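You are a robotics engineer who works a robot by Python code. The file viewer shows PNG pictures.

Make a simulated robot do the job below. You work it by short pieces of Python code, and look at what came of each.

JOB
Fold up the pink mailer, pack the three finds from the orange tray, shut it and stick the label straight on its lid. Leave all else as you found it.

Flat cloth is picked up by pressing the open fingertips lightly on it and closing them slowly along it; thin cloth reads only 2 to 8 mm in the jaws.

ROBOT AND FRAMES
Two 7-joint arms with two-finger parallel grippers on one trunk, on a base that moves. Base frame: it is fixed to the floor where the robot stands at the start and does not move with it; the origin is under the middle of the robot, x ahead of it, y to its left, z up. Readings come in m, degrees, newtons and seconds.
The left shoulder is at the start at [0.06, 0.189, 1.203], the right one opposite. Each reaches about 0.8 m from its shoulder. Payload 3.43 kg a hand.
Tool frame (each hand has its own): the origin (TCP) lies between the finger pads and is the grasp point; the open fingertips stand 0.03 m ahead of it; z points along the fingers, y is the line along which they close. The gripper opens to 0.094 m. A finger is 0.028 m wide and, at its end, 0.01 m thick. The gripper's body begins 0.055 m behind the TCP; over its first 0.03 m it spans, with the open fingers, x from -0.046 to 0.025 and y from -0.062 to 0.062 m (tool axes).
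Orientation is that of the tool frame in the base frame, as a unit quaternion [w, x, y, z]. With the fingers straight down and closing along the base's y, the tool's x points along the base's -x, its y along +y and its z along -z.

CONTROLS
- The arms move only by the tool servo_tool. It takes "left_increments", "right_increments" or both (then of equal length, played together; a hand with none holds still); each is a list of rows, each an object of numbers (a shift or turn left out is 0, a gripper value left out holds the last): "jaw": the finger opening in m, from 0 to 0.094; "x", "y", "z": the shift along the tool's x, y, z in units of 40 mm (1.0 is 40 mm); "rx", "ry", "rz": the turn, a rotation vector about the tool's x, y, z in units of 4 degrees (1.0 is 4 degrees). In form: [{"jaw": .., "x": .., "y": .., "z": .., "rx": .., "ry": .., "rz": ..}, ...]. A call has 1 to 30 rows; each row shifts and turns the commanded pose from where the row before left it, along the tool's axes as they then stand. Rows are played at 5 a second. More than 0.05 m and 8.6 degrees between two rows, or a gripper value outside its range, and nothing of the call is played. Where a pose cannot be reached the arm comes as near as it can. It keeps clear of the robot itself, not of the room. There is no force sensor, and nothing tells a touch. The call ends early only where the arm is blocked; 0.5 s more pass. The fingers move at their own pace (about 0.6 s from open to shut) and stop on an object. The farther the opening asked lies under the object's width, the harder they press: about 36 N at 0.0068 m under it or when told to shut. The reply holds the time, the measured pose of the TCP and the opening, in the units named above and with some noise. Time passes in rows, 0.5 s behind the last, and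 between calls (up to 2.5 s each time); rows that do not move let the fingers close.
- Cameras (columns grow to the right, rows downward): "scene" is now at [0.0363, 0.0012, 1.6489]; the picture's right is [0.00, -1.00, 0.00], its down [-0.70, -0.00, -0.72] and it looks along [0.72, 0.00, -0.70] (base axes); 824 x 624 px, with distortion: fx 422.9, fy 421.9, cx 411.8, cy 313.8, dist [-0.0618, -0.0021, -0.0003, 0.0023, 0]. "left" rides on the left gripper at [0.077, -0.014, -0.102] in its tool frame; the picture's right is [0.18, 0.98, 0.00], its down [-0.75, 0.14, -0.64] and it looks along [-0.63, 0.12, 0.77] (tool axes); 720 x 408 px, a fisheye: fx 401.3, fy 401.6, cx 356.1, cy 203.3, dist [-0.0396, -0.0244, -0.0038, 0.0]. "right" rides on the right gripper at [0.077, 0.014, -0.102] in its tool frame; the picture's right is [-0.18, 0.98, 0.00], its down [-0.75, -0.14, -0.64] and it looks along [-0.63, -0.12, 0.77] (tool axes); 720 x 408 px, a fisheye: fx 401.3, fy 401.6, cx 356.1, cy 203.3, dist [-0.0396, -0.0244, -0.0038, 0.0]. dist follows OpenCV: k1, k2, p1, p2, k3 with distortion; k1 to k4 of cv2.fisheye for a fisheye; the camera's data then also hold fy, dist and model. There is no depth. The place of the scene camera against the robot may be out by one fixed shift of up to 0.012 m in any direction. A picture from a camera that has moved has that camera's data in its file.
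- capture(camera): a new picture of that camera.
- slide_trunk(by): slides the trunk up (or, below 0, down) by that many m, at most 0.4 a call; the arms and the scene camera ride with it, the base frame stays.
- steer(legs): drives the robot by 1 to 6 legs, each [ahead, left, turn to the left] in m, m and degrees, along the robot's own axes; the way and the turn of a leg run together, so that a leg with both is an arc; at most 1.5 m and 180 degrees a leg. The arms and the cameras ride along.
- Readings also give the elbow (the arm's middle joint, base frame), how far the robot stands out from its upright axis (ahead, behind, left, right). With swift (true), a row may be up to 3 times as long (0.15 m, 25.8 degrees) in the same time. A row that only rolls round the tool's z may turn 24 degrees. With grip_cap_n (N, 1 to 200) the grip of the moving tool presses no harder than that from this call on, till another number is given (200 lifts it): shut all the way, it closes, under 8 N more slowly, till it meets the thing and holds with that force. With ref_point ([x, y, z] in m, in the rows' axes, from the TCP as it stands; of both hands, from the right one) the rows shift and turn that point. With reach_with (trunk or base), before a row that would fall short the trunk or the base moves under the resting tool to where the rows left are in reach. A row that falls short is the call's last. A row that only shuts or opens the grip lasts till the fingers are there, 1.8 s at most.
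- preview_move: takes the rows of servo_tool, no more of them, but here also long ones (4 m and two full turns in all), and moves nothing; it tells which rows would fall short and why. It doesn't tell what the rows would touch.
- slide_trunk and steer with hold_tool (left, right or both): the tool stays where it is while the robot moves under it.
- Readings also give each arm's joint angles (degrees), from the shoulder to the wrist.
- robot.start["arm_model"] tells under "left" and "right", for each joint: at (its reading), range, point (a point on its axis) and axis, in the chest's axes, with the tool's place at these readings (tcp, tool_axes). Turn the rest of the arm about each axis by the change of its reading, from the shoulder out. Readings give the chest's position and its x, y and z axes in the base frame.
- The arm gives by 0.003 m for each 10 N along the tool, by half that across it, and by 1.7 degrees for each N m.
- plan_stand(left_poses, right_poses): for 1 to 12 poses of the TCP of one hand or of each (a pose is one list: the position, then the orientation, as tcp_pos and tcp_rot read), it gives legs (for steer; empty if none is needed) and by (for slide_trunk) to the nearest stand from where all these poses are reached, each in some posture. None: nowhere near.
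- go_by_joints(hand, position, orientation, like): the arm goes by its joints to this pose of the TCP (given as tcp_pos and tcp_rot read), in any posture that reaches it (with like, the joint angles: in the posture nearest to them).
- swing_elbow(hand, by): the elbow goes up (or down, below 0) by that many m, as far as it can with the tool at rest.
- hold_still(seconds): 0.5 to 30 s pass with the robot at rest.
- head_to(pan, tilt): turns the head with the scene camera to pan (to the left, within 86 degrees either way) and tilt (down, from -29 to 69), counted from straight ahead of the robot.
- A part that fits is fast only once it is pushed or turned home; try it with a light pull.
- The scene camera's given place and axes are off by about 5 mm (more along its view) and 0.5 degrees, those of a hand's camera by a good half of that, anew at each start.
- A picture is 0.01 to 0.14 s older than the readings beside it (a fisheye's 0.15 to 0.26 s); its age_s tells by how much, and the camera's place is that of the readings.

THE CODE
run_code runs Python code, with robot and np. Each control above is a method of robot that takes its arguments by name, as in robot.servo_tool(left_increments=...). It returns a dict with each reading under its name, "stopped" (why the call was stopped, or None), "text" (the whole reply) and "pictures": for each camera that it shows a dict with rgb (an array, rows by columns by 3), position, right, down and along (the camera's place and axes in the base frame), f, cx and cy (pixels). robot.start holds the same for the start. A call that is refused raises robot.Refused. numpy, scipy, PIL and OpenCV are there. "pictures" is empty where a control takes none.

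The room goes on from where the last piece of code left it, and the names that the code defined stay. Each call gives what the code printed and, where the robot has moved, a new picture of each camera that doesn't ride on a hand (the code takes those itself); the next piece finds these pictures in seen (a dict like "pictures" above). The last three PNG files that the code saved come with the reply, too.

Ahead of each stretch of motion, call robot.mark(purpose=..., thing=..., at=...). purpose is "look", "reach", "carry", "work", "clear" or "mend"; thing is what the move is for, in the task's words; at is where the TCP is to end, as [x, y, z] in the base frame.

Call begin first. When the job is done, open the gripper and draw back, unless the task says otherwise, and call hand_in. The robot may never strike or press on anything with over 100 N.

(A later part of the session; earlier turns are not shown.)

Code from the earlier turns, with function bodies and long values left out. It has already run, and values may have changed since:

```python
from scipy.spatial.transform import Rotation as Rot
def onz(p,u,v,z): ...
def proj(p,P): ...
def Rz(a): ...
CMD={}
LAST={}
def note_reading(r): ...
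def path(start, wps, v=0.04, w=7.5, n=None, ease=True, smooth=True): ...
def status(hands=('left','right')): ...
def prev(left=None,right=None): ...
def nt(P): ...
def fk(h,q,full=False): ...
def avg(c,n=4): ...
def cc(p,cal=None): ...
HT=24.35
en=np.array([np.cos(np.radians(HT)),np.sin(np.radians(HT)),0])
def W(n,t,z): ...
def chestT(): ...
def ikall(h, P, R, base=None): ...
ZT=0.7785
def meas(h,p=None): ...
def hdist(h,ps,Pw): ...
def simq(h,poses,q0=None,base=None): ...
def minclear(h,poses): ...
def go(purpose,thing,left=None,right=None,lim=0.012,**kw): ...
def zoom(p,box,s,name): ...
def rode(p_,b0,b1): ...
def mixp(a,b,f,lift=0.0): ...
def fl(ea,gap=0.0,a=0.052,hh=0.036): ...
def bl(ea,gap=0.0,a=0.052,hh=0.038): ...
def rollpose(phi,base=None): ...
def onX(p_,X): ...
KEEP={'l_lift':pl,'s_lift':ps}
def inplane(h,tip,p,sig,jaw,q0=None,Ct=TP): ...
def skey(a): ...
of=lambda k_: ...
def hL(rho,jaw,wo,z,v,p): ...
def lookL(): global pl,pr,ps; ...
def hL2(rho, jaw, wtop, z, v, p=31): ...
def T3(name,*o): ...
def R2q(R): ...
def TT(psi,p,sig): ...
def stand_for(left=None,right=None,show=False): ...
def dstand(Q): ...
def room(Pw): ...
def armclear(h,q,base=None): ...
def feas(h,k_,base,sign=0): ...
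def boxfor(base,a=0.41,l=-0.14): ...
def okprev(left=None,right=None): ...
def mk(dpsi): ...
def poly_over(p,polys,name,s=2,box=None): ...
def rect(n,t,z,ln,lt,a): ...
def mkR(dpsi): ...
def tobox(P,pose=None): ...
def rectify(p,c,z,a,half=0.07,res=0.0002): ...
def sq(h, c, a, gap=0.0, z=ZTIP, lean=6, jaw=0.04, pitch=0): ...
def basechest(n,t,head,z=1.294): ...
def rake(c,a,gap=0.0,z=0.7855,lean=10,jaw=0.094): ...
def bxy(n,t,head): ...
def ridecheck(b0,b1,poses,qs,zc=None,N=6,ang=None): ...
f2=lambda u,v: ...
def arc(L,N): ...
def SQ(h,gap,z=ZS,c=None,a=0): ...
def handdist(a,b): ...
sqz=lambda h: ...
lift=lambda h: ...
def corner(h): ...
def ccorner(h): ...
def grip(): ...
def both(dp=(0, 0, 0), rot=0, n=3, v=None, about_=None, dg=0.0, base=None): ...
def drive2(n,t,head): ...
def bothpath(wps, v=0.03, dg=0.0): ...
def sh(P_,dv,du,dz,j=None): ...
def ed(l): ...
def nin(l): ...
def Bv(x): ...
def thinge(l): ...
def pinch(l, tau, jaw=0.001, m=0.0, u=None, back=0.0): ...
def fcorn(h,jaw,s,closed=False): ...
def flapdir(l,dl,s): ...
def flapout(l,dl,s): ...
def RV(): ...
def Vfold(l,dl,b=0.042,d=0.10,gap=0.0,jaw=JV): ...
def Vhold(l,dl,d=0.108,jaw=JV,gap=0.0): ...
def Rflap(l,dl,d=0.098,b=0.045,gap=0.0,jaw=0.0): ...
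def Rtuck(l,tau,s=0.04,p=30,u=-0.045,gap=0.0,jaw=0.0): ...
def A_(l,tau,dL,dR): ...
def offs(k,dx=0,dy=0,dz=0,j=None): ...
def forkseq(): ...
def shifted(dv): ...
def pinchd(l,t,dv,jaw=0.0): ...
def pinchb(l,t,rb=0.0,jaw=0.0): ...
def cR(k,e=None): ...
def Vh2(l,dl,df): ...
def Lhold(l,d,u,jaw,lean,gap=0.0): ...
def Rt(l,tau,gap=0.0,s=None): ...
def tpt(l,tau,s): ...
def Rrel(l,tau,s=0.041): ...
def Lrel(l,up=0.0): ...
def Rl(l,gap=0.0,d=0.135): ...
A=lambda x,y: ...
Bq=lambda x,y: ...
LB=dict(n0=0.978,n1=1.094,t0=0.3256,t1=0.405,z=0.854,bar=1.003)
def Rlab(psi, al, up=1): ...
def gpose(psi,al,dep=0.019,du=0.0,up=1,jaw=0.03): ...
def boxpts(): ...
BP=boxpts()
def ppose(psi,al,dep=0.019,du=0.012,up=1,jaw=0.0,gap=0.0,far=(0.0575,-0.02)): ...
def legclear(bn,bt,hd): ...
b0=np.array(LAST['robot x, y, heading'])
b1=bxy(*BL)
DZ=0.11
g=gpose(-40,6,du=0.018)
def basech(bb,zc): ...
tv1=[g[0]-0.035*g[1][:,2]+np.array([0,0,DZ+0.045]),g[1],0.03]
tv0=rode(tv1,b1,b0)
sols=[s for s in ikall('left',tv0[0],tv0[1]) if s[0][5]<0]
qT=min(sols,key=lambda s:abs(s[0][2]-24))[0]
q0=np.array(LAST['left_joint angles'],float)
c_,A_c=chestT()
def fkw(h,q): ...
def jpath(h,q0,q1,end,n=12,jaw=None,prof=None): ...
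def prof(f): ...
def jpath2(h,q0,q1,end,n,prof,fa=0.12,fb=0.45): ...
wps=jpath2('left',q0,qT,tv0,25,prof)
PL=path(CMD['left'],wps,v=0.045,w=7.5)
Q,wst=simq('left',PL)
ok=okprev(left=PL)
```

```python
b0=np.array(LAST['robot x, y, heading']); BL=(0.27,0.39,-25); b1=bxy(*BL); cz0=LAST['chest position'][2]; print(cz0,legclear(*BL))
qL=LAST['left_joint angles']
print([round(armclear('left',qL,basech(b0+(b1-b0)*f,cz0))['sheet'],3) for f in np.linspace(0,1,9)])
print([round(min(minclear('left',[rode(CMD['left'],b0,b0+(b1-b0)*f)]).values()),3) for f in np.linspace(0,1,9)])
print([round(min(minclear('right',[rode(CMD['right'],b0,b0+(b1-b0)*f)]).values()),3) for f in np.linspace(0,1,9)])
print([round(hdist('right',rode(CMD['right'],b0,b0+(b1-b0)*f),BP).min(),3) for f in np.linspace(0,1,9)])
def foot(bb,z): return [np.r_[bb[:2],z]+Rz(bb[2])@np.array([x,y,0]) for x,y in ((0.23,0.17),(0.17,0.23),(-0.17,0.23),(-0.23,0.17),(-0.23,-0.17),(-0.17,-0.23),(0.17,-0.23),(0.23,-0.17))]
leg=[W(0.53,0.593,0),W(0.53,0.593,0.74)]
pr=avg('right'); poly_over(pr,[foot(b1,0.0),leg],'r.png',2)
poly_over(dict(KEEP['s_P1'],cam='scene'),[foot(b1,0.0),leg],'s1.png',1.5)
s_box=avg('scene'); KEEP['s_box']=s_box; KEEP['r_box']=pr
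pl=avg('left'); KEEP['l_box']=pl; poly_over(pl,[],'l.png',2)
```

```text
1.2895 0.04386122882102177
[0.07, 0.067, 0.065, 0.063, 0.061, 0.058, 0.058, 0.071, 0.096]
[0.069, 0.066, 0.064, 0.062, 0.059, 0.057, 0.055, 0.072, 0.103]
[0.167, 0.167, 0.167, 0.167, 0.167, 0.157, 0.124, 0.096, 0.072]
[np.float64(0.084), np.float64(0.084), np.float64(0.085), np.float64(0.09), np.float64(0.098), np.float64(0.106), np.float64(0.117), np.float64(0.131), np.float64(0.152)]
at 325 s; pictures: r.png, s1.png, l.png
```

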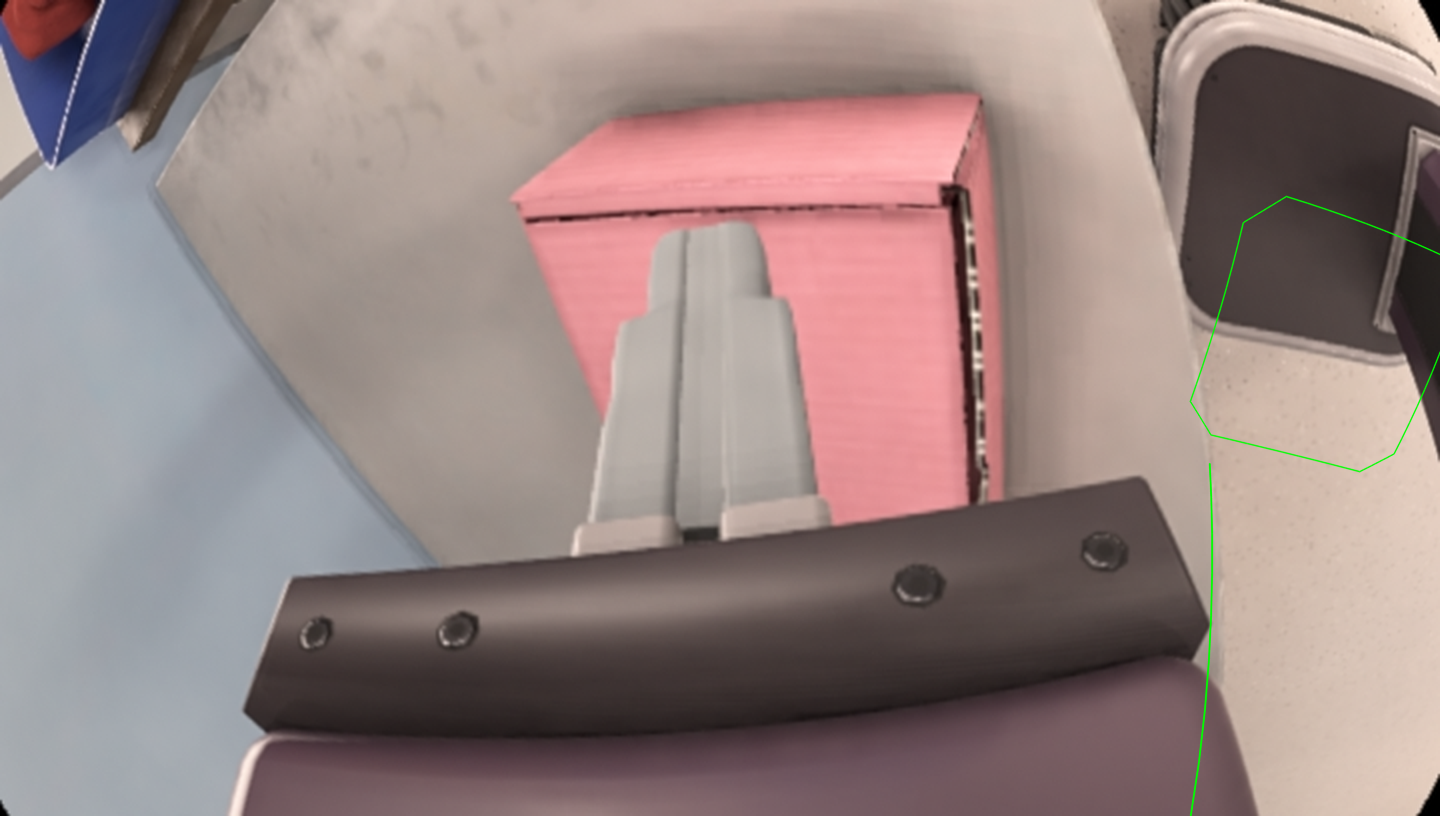

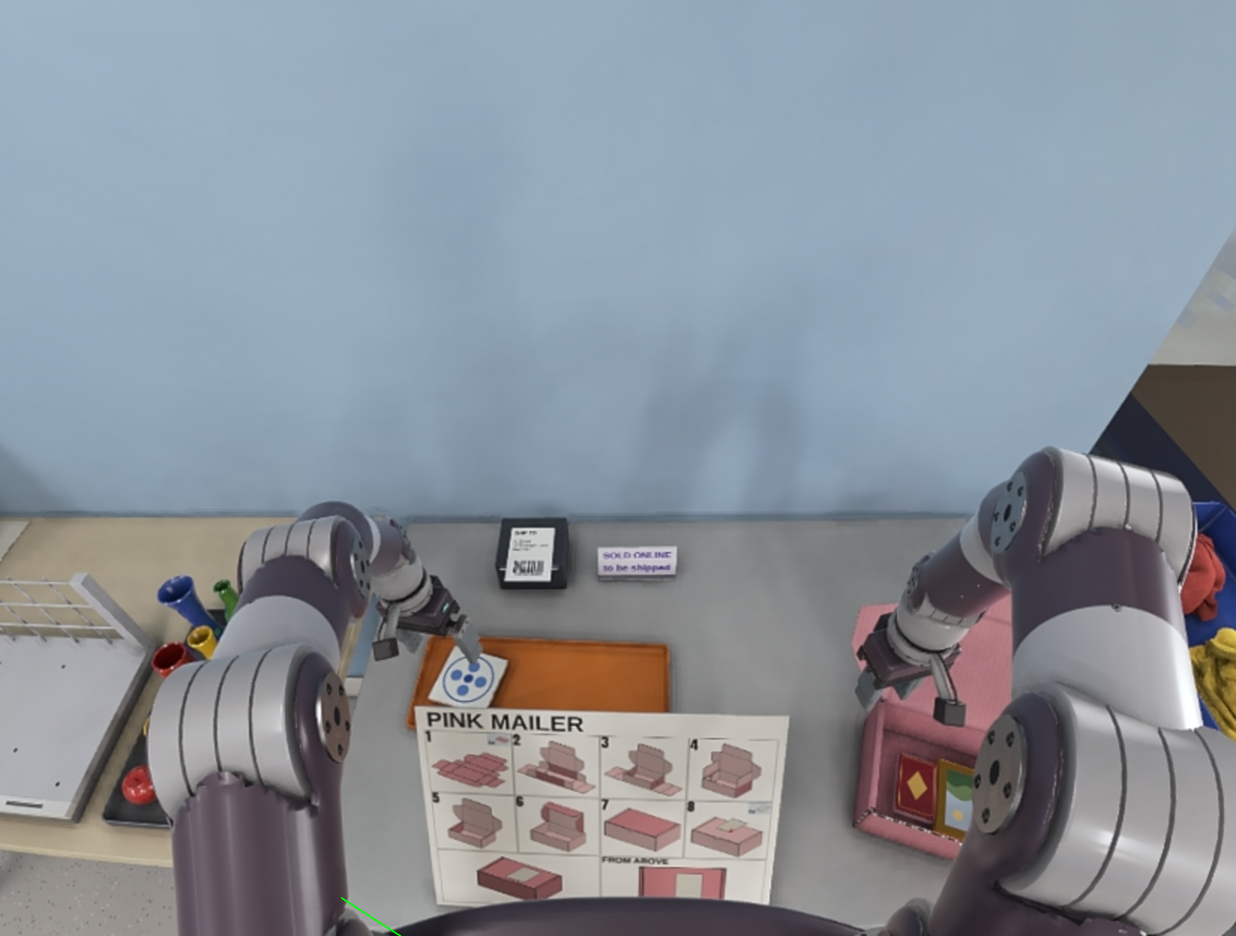

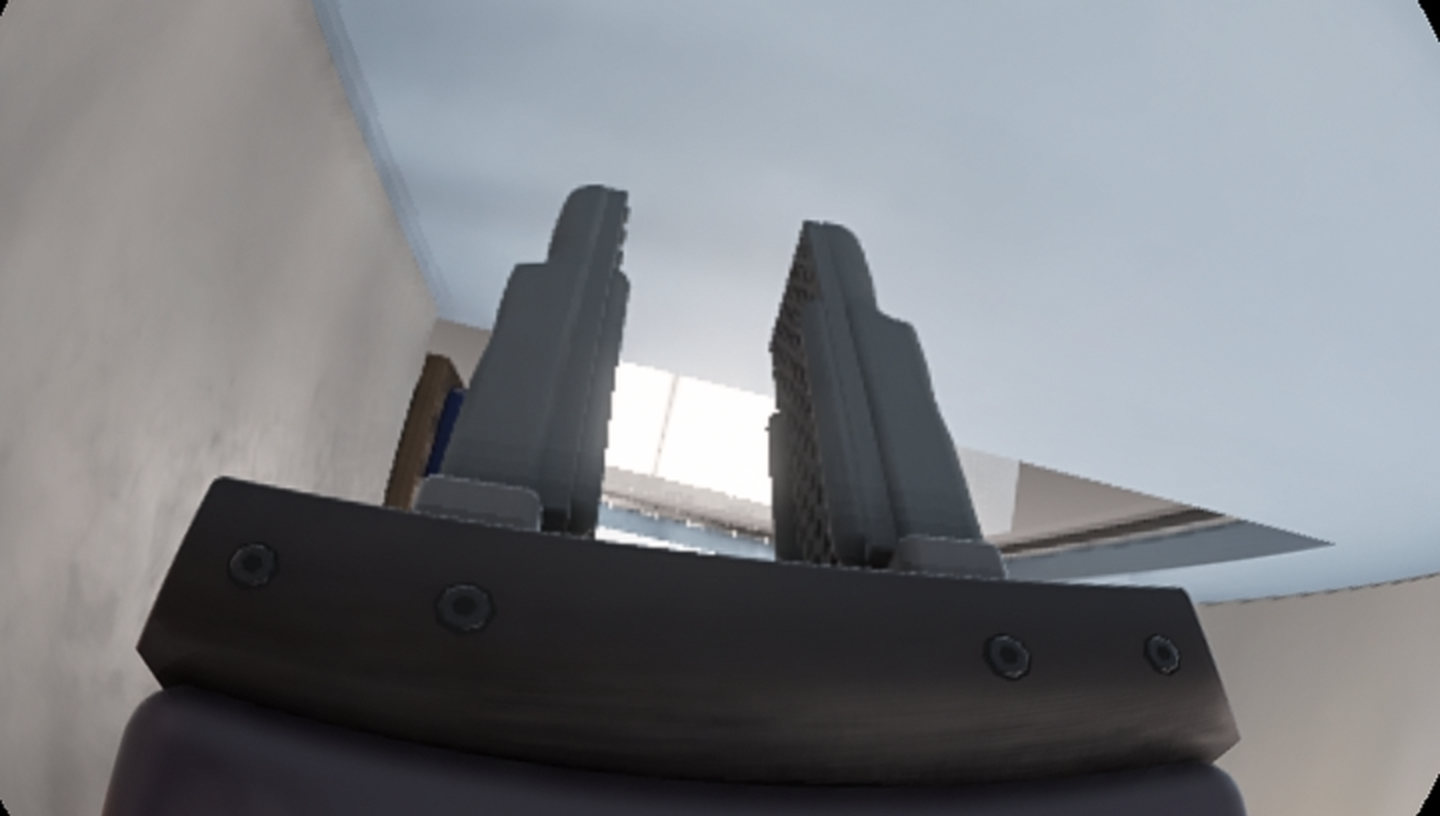

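```python
robot.mark(purpose='reach',thing='label',at=list(map(float,rode(CMD['left'],b0,b1)[0])))
r=drive2(BL[0],BL[1],HT+BL[2])
print(nt(CMD['left'][0]),nt(CMD['right'][0]))
ps=avg('scene'); pl=avg('left')
LABEL=[W(LB['n0'],LB['t1'],LB['z']),W(LB['n0'],LB['t0'],LB['z']),W(LB['n1'],LB['t0'],LB['z']),W(LB['n1'],LB['t1'],LB['z'])]
poly_over(pl,[LABEL],'l.png',2); poly_over(ps,[LABEL],'s.png',2); KEEP['l_lab1']=pl; KEEP['s_lab1']=ps
```

```text
stopped None base [0.2692 0.3828 0.    ] -24.650000000000002 chest z 1.2895 1.2888
left pos [0.6794 0.7758 1.0127] err mm [ 1.4  0.3 -1.5] rot err [-0.  -0.1  0. ] jaw 0.0294 q [28.4, 55.7, 63.9, 39.6, -46.6, -70.8, -71.5]
right pos [0.47  0.188 0.976] err mm [-1.7  0.7  1.9] rot err [-0.3  0.1 -0. ] jaw 0.0 q [19.3, 14.0, 68.9, 92.4, -23.8, -19.7, -85.8]
[0.9374 0.4269 1.0142] [ 0.507  -0.0238  0.9741]
at 327 s; pictures: scene, l.png, s.png
```

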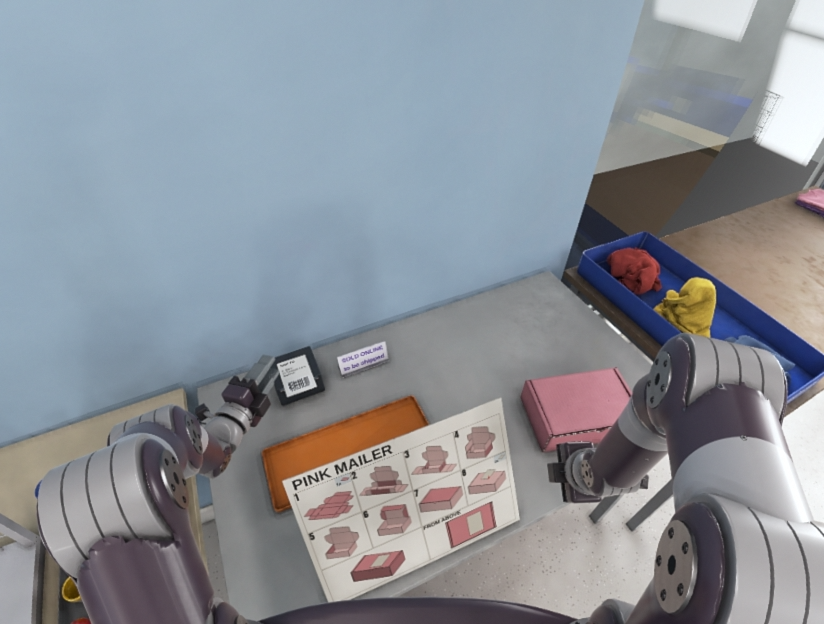

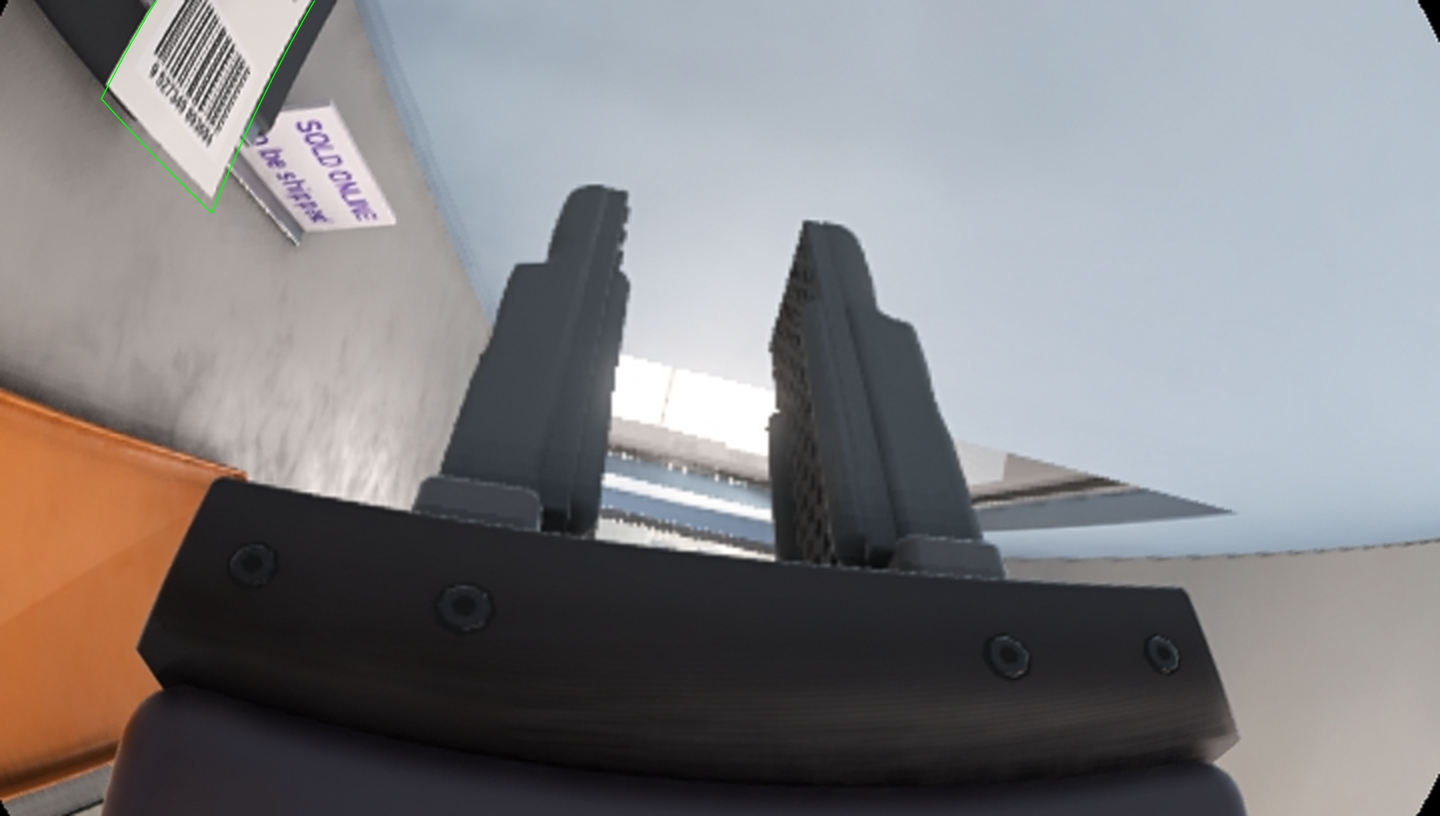

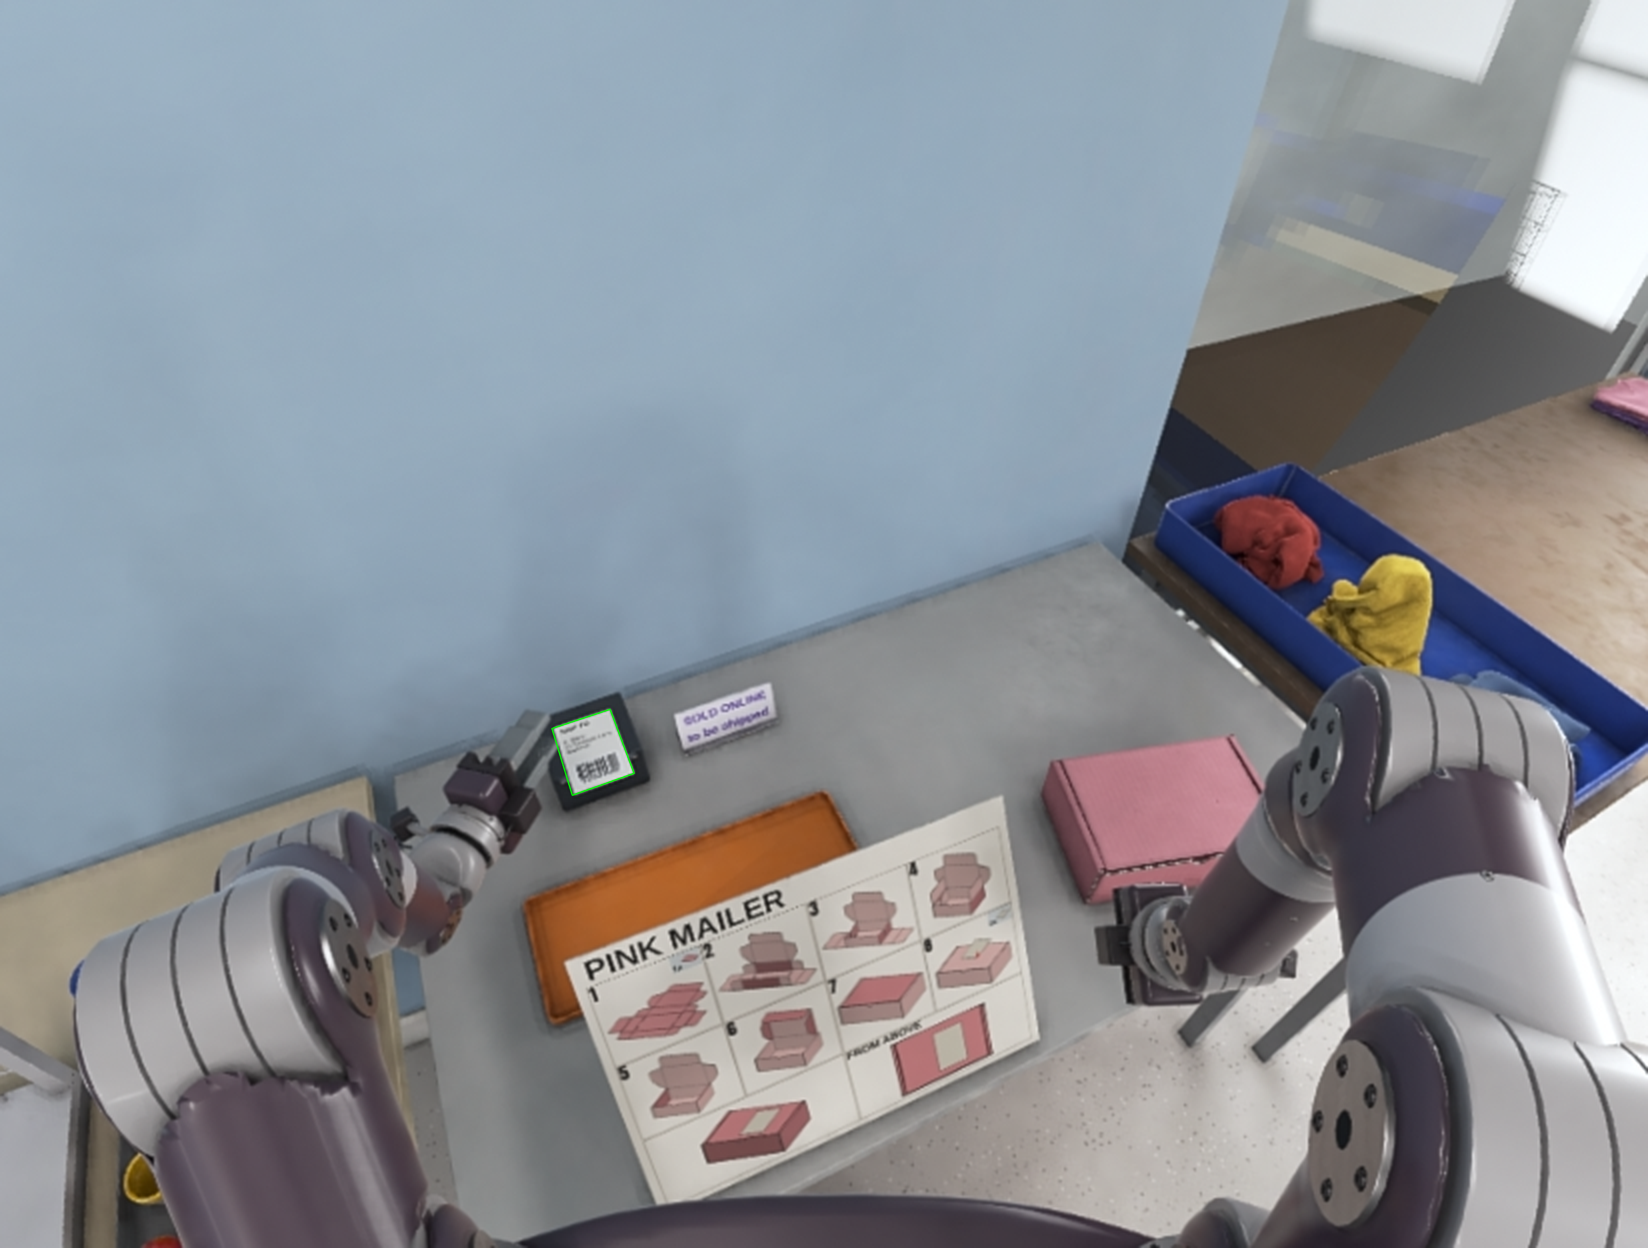

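```python
qs_=cc(ps); qp=cc(dict(KEEP['s_P1'],cam='scene'))
T3('top-left',(qs_,(566/2-.5,962/2-.5)),(qp,(554/2-.5,942/2-.5)))
T3('top-right',(qs_,(1003/2-.5,796/2-.5)),(qp,(1053/2-.5,955/2-.5)))
zoom(pl,(20,0,200,140),7,'l.png')
bb=np.array(LAST['robot x, y, heading']); cz0=LAST['chest position'][2]
for dz in (0.09,0.11,0.125):
    base=(*nt(LAST['chest position'])[:2],cz0-dz,bb[2])
    st=[CMD['left'][0]-[0,0,dz],CMD['left'][1],0.03]
    g=gpose(-40,6,du=0.018); g=(g[0]+0.003*en,g[1],g[2])
    P_=path(st,[(g[0]-0.03*g[1][:,2],g[1],0.03),g]); Q,wst=simq('left',P_,base=base)
    rr=[CMD['right'][0]-[0,0,dz],CMD['right'][1],0]
    print(dz,round(armclear('left',LAST['left_joint angles'],base)['sheet'],3),np.round(Q[-1]),round(armclear('left',Q[-1],base)['sheet'],3),wst,'all',[(int(s[0][2]),round(armclear('left',s[0],base)['sheet'],3)) for s in ikall('left',g[0],g[1],base) if s[0][5]<0][::2][-4:],'right',round(min(minclear('right',[rr]).values()),3))
```

```text
top-left [0.6677 0.4429 1.0475] [0.0004, 0.0004]
top-right [0.6546 0.0234 1.048 ] [0.0, 0.0]
0.09 0.07 [ 25.  81.  47.  25. -45. -65. -68.] 0.028 0.0042062360390145576 all [(12, 0.05), (24, 0.044), (36, 0.036), (48, 0.027)] right 0.043
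0.11 0.061 [ 25.  75.  51.  28. -45. -66. -68.] 0.028 0.005333575871978054 all [(24, 0.047), (36, 0.039), (48, 0.031), (60, 0.023)] right 0.037
0.125 0.055 [ 25.  71.  53.  30. -45. -66. -68.] 0.029 0.08990600210355217 all [(24, 0.049), (36, 0.041), (48, 0.032), (60, 0.024)] right 0.031
at 327 s; pictures: l.png
```

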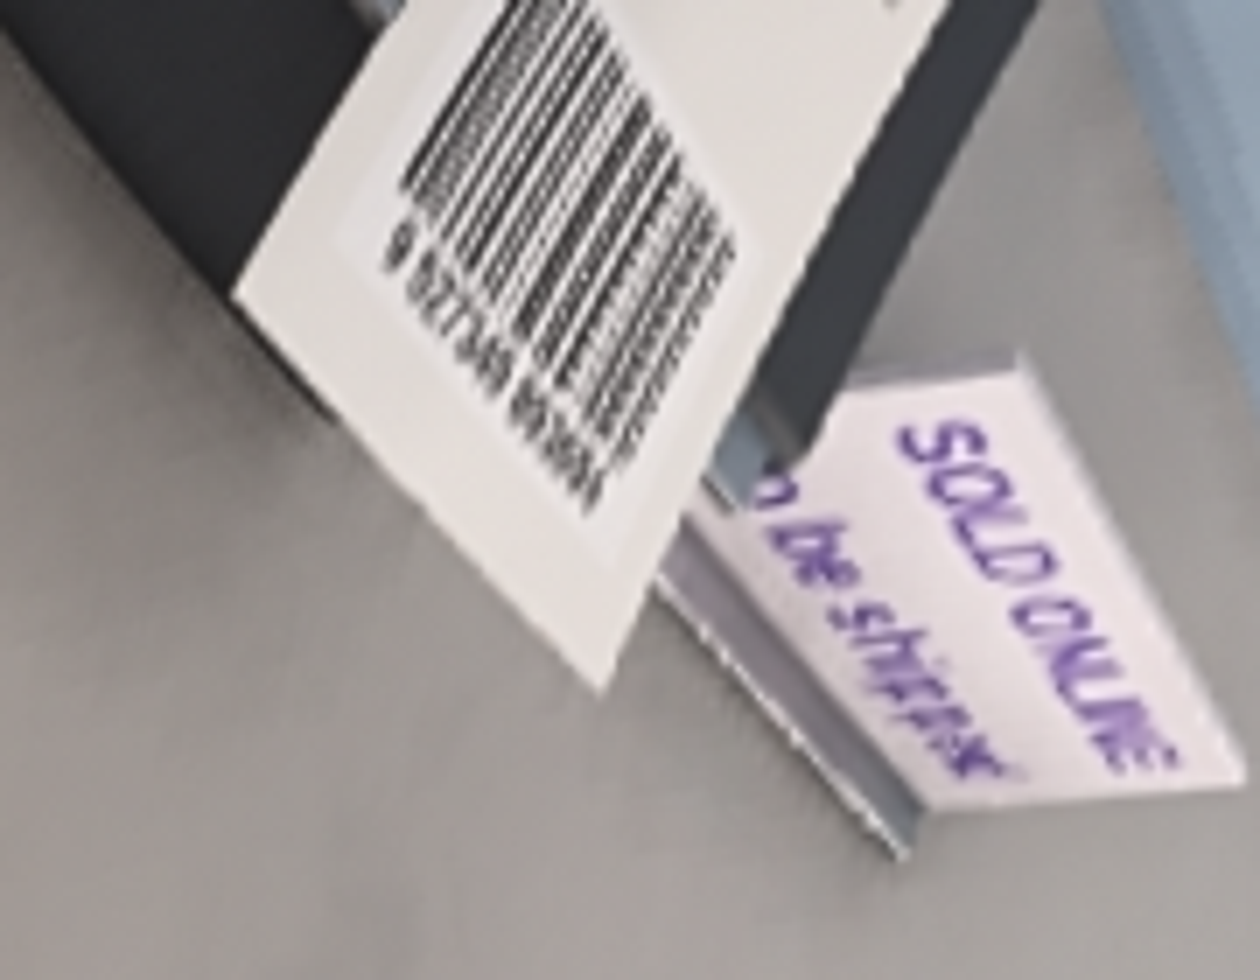

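```python
def trunk(by,**kw):
    z0=LAST['chest position'][2]
    r=robot.slide_trunk(by=by,**kw); note_reading(r)
    if not kw:
        for h in ('left','right'): CMD[h]=[CMD[h][0]+np.array([0,0,by]),CMD[h][1],CMD[h][2]]
    print('stopped',r['stopped'],'chest z',z0,LAST['chest position'][2]); status(); return r
robot.mark(purpose='reach',thing='label',at=list(map(float,CMD['left'][0]-[0,0,0.11])))
r=trunk(-0.11)
ps=avg('scene'); pl=avg('left'); KEEP['l_lab2']=pl; KEEP['s_lab2']=ps
poly_over(pl,[LABEL],'l.png',2); zoom(pl,(100,0,340,180),6,'l2.png')
```

```text
stopped None chest z 1.2888 1.1843
left pos [0.6804 0.7733 0.903 ] err mm [ 2.4 -2.2 -1.2] rot err [ 0.2 -0.2 -0. ] jaw 0.0294 q [28.5, 56.3, 64.3, 38.4, -46.8, -70.7, -71.3]
right pos [0.4698 0.1852 0.8657] err mm [-1.9 -2.1  1.6] rot err [-0.2 -0.   0.1] jaw 0.0 q [19.1, 13.4, 70.6, 91.2, -23.7, -19.5, -85.7]
at 329 s; pictures: scene, l.png, l2.png
```

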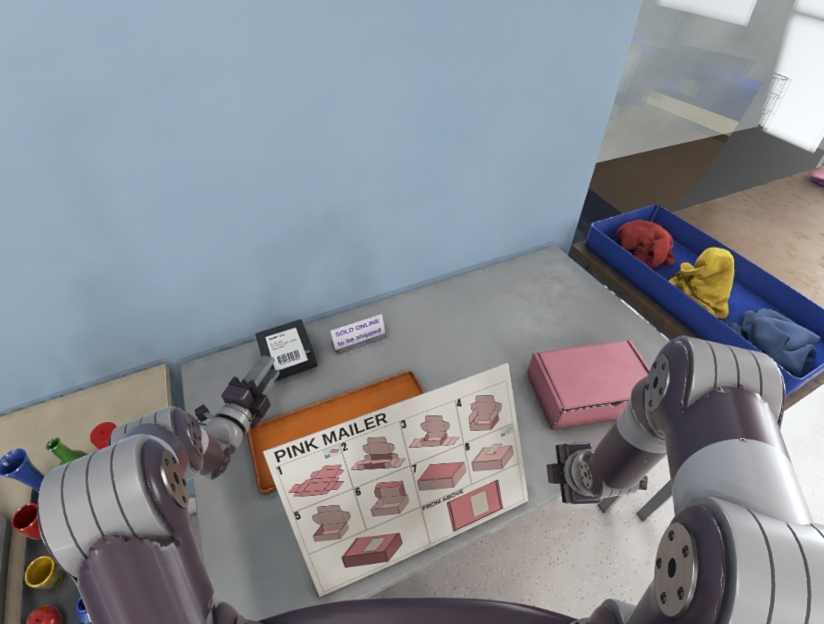

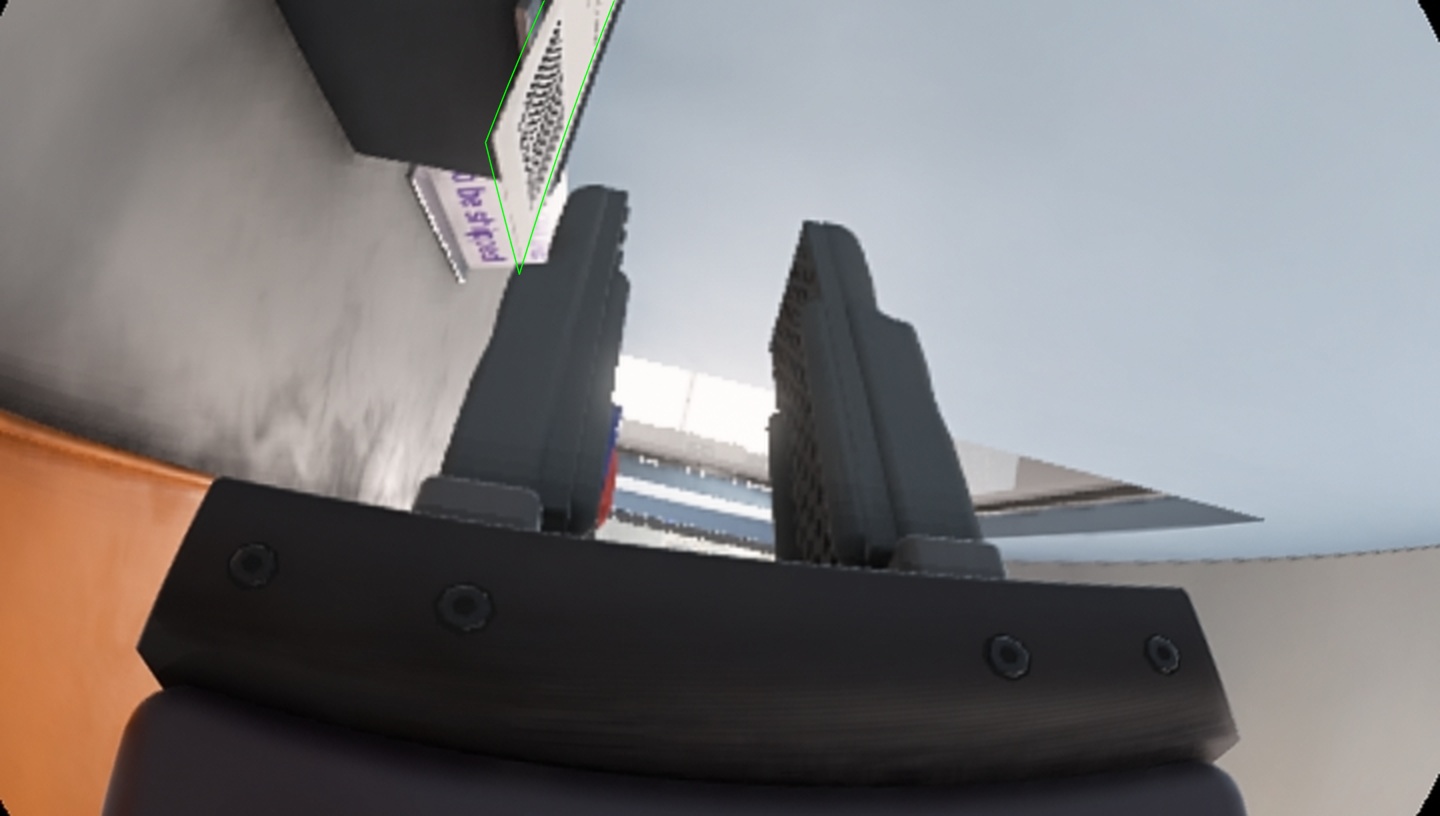

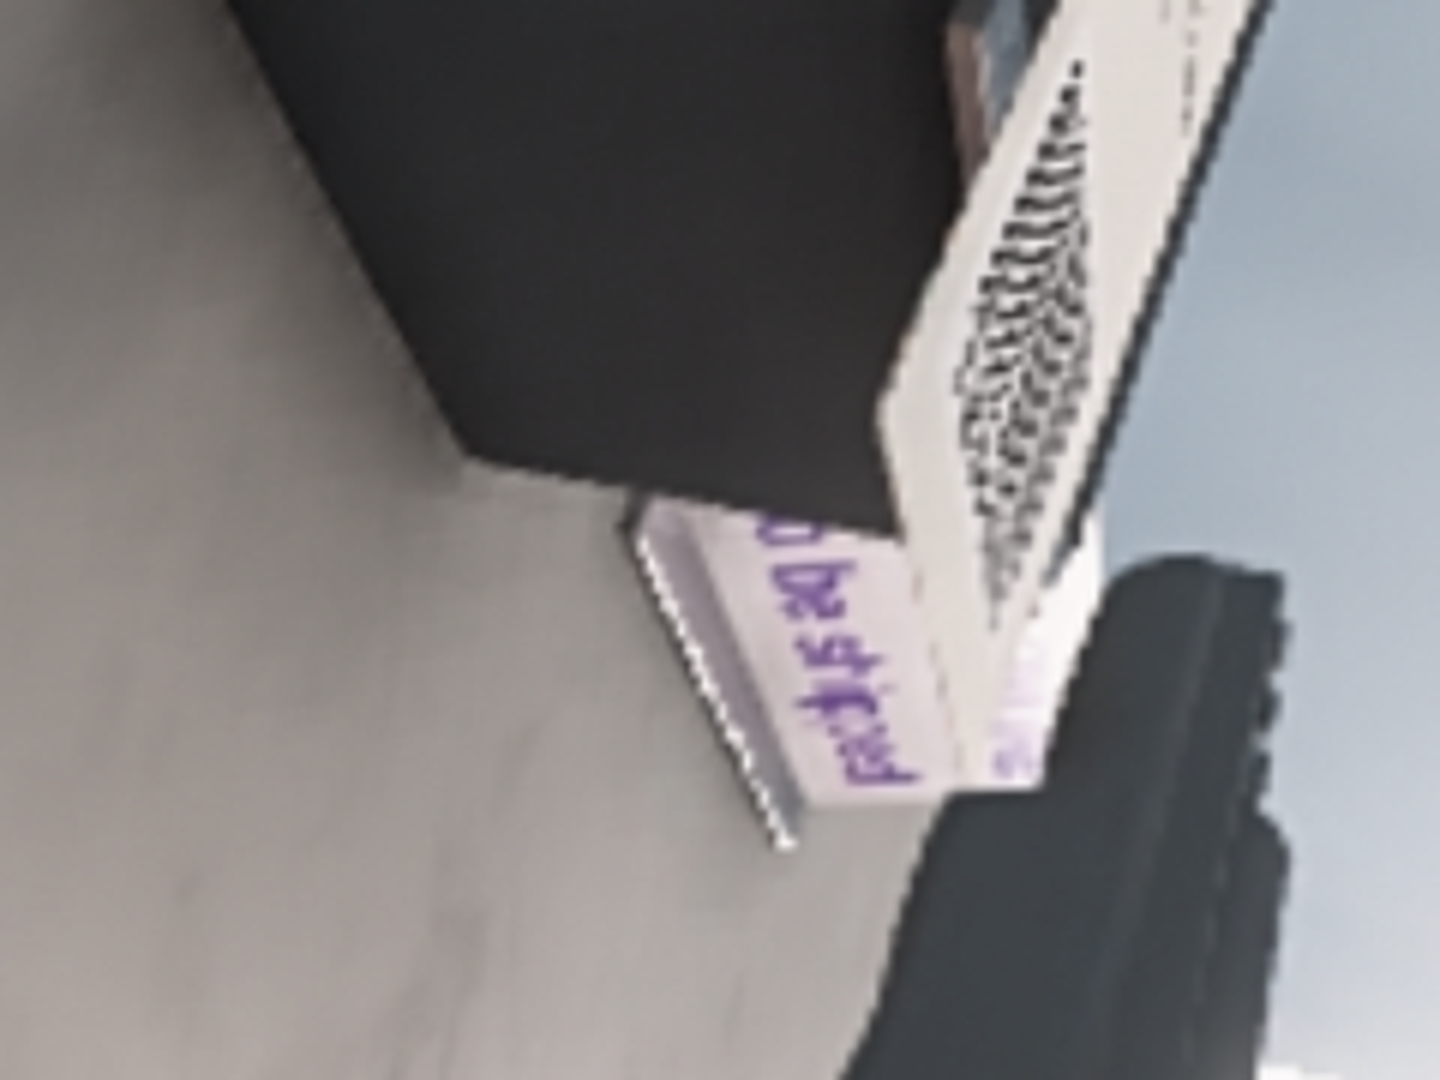

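```python
q1,q2=cc(KEEP['l_lab1']),cc(KEEP['l_lab2'])
X=T3('front-left',(q1,(52.8,41.8)),(q2,(245.8,67.8)))
Xb=T3('bar at left edge',(q1,(73.5,4.1)),(q2,(264.8,24.5)))
zl=X[2]
for nm,q_,uv in (('FR1',q1,(105.5,98.8)),('barR',q1,(124.5,72.4)),('barL2',q2,(262,4.2)),('Redge',q1,(155.5,0)),('Ledge',q1,(77.5,0)),('Ledge2',q2,(276.5,0)),('Redge2',q2,(308,0))):
    print(nm,nt(onz(q_,*uv,zl)))
m=meas('left',KEEP['l_lab2']); print('tcp from cam',nt(m[0]),'cmd',nt(CMD['left'][0]),'read',nt(LAST['left_tcp_pos']))
for i in range(3): print(nt(meas('left')[0]))
# dispenser foot
print('disp foot FR',nt(onz(q2,100+468/6-.5,457/6-.5,ZT)))
```

```text
front-left [0.9801 0.4064 0.8552] [0.0011, 0.0011]
bar at left edge [1.002  0.4072 0.856 ] [0.0017, 0.0017]
FR1 [0.9811 0.3309 0.8552]
barR [1.005  0.3214 0.8552]
barL2 [1.0015 0.4191 0.8552]
Redge [1.0622 0.3288 0.8552]
Ledge [1.0074 0.4062 0.8552]
Ledge2 [1.0181 0.4017 0.8552]
Redge2 [1.0801 0.3271 0.8552]
tcp from cam [0.9391 0.4256 0.9033] cmd [0.9374 0.4269 0.9042] read [0.9387 0.424  0.903 ]
[0.9391 0.4256 0.9033]
[0.9391 0.4256 0.9033]
[0.9391 0.4256 0.9033]
disp foot FR [1.0162 0.3012 0.7785]
at 329 s; pictures: none, as the robot has not moved
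```

```python
LB.update(n0=0.9805,n1=1.094,t0=0.3295,t1=0.406,z=0.8552,bar=1.0025)
LABEL=[W(LB['n0'],LB['t1'],LB['z']),W(LB['n0'],LB['t0'],LB['z']),W(LB['n1'],LB['t0'],LB['z']),W(LB['n1'],LB['t1'],LB['z'])]
G=gpose(-40,3,dep=0.0175,du=0.013,jaw=0.029)
err=meas('left')[0]-CMD['left'][0]; gp=G[0]-err; zt=G[1][:,2]
PL=path(CMD['left'],[(gp-0.037*zt+[0,0,0.014],G[1],0.03),(gp-0.024*zt+[0,0,0.001],G[1],0.03),(gp,G[1],0.03)],v=0.016,w=3)
for k_ in PL:
    lo=k_[0]+err+k_[1]@np.array([0.014,-0.015,0.03]); print(np.round(nt(lo)-[LB['n0'],0,LB['z']],4))
Q,wst=simq('left',PL); print(wst,np.round(Q[-1]),round(armclear('left',Q[-1])['sheet'],3))
r=go('reach','label',left=PL,lim=0.01)
ps=avg('scene'); pl=avg('left'); KEEP['l_lab3']=pl; KEEP['s_lab3']=ps
poly_over(pl,[LABEL],'l.png',2); zoom(pl,(240,0,480,180),6,'l2.png')
m=meas('left',pl); print('lead corner',nt(m[0]+m[1]@np.array([0.014,0,0.03])),LAST['chest position'], round(armclear('left',LAST['left_joint angles'])['sheet'],3))
```

```text
[-0.0112  0.4171  0.0211]
[-0.0115  0.4161  0.007 ]
[-0.0099  0.4135 -0.0057]
[-0.0001  0.4056 -0.0139]
[ 0.011   0.3963 -0.0153]
[ 0.0167  0.3915 -0.0155]
0.09240586372332599 [ 25.  77.  51.  26. -44. -68. -70.] 0.024
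every row is in reach
t 330.6 rows 6
left pos [0.7154 0.762  0.8575] err mm [ 2.3 -1.3  0.2] rot err [ 0.3 -0.2 -0. ] jaw 0.0294 q [24.9, 76.5, 51.6, 26.3, -44.0, -68.8, -70.8]
lead corner [0.9981 0.3914 0.8547] [0.0882, 0.4605, 1.1843] 0.024
at 331 s; pictures: scene, l.png, l2.png
```

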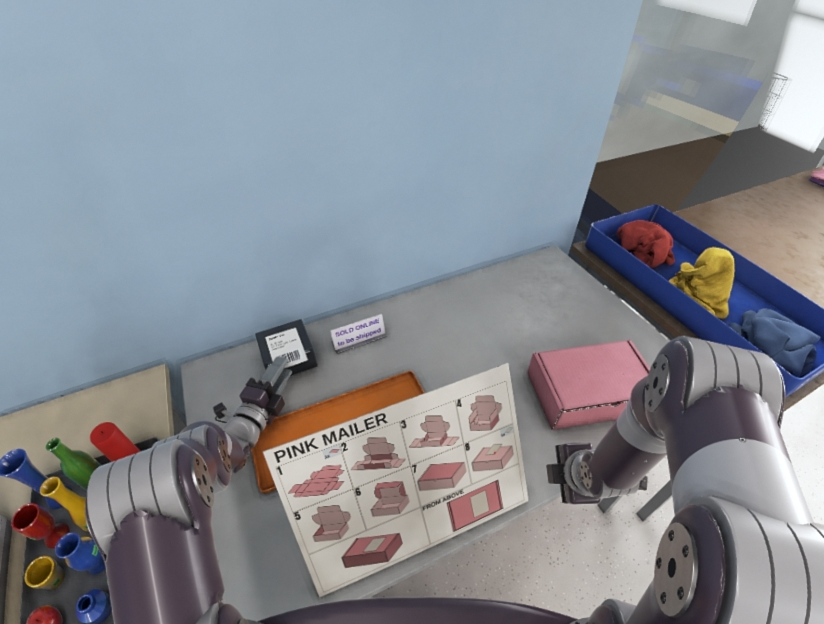

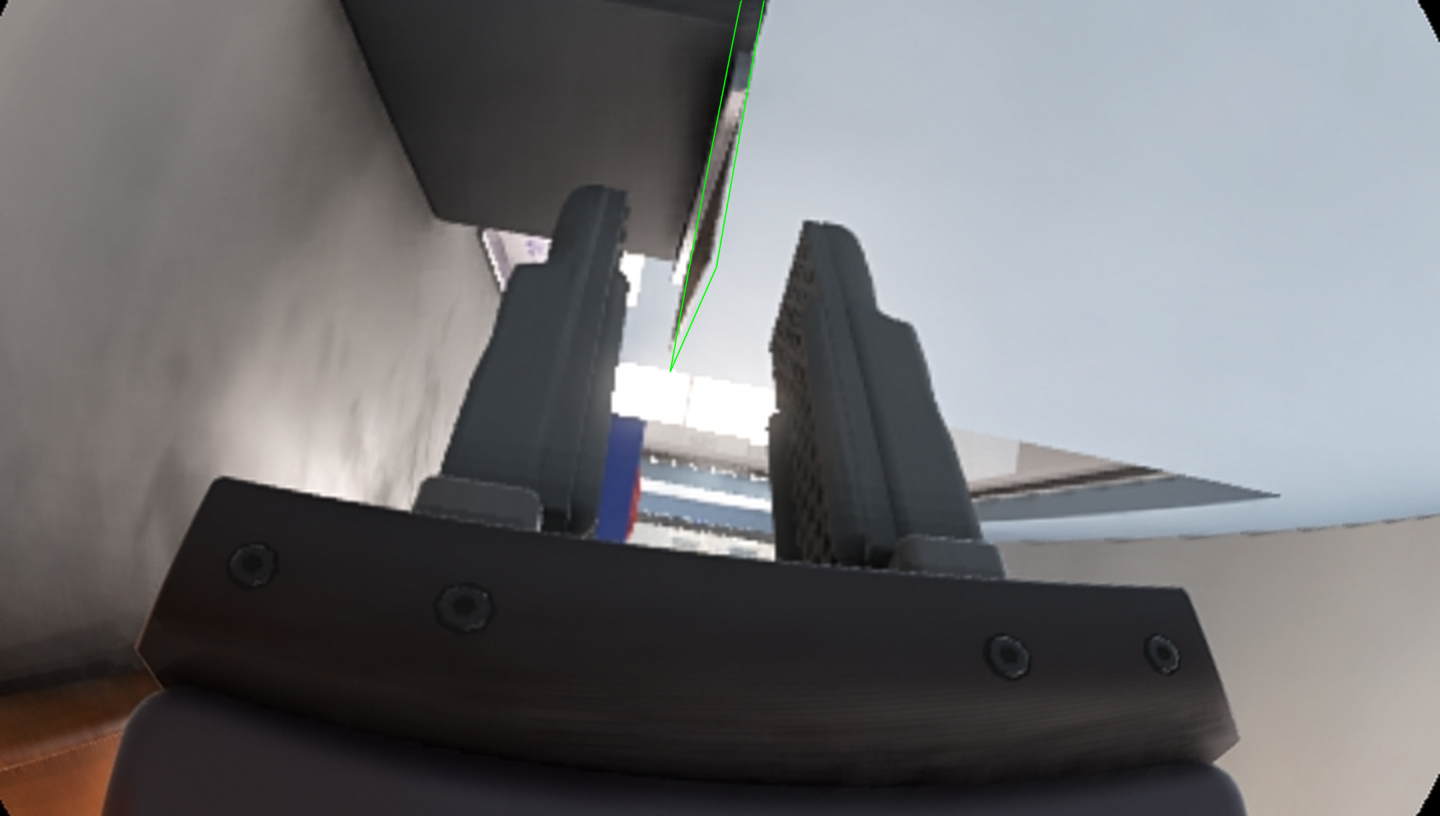

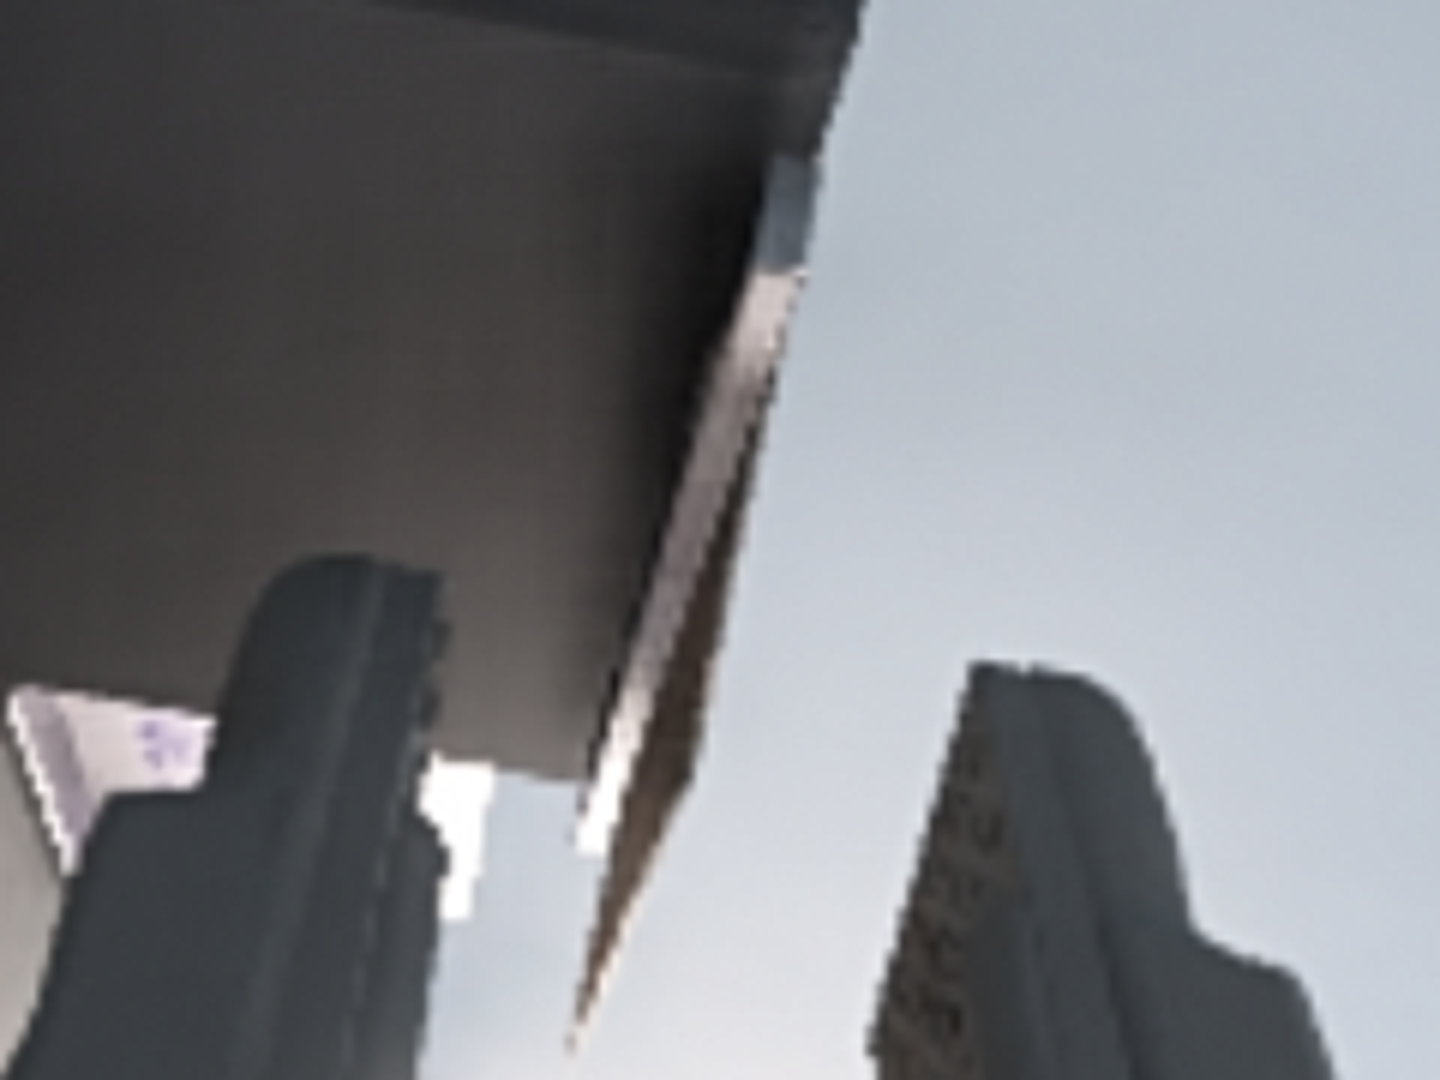

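```python
q3=cc(KEEP['l_lab3']); m=meas('left',KEEP['l_lab3'])
X=T3('front-left',(q1,(52.8,41.8)),(q2,(245.8,67.8)),(q3,(355.7,128.7))); print('tool',np.round((X-m[0])@m[1],4))
X2=T3('front-right',(q1,(105.5,98.8)),(q3,(334.5,175.5))); print('tool',np.round((X2-m[0])@m[1],4))
X3=T3('bar left top',(q2,(262,4.2)),(q3,(240+803/6-.5,268/6-.5))); print('tool',np.round((X3-m[0])@m[1],4))
# finger tip corners as the camera sees them
for y in (-0.0147,0.0147):
    print(y,[np.round(proj(q3,m[0]+m[1]@np.array([x,y,0.03]))[0],1).tolist() for x in (0.014,0.010,-0.014)])
print('seen',(240+440/6-.5,572/6-.5),(240+970/6-.5,662/6-.5))
zoom(ps,(240,310,340,410),10,'s.png')
```

```text
front-left [0.981  0.4057 0.8545] [0.0007, 0.0016, 0.0009]
tool [ 0.0139 -0.001   0.0078]
front-right [0.9834 0.3295 0.8541] [0.0018, 0.0018]
tool [-0.0428 -0.0014  0.0587]
bar left top [1.0052 0.4157 0.8541] [0.001, 0.001]
tool [ 0.0372 -0.0003  0.0198]
-0.0147 [316.4, 314.8, 306.8]
0.0147 [399.7, 397.1, 382.4]
seen (312.8333333333333, 94.83333333333333) (401.16666666666663, 109.83333333333333)
at 331 s; pictures: s.png
```

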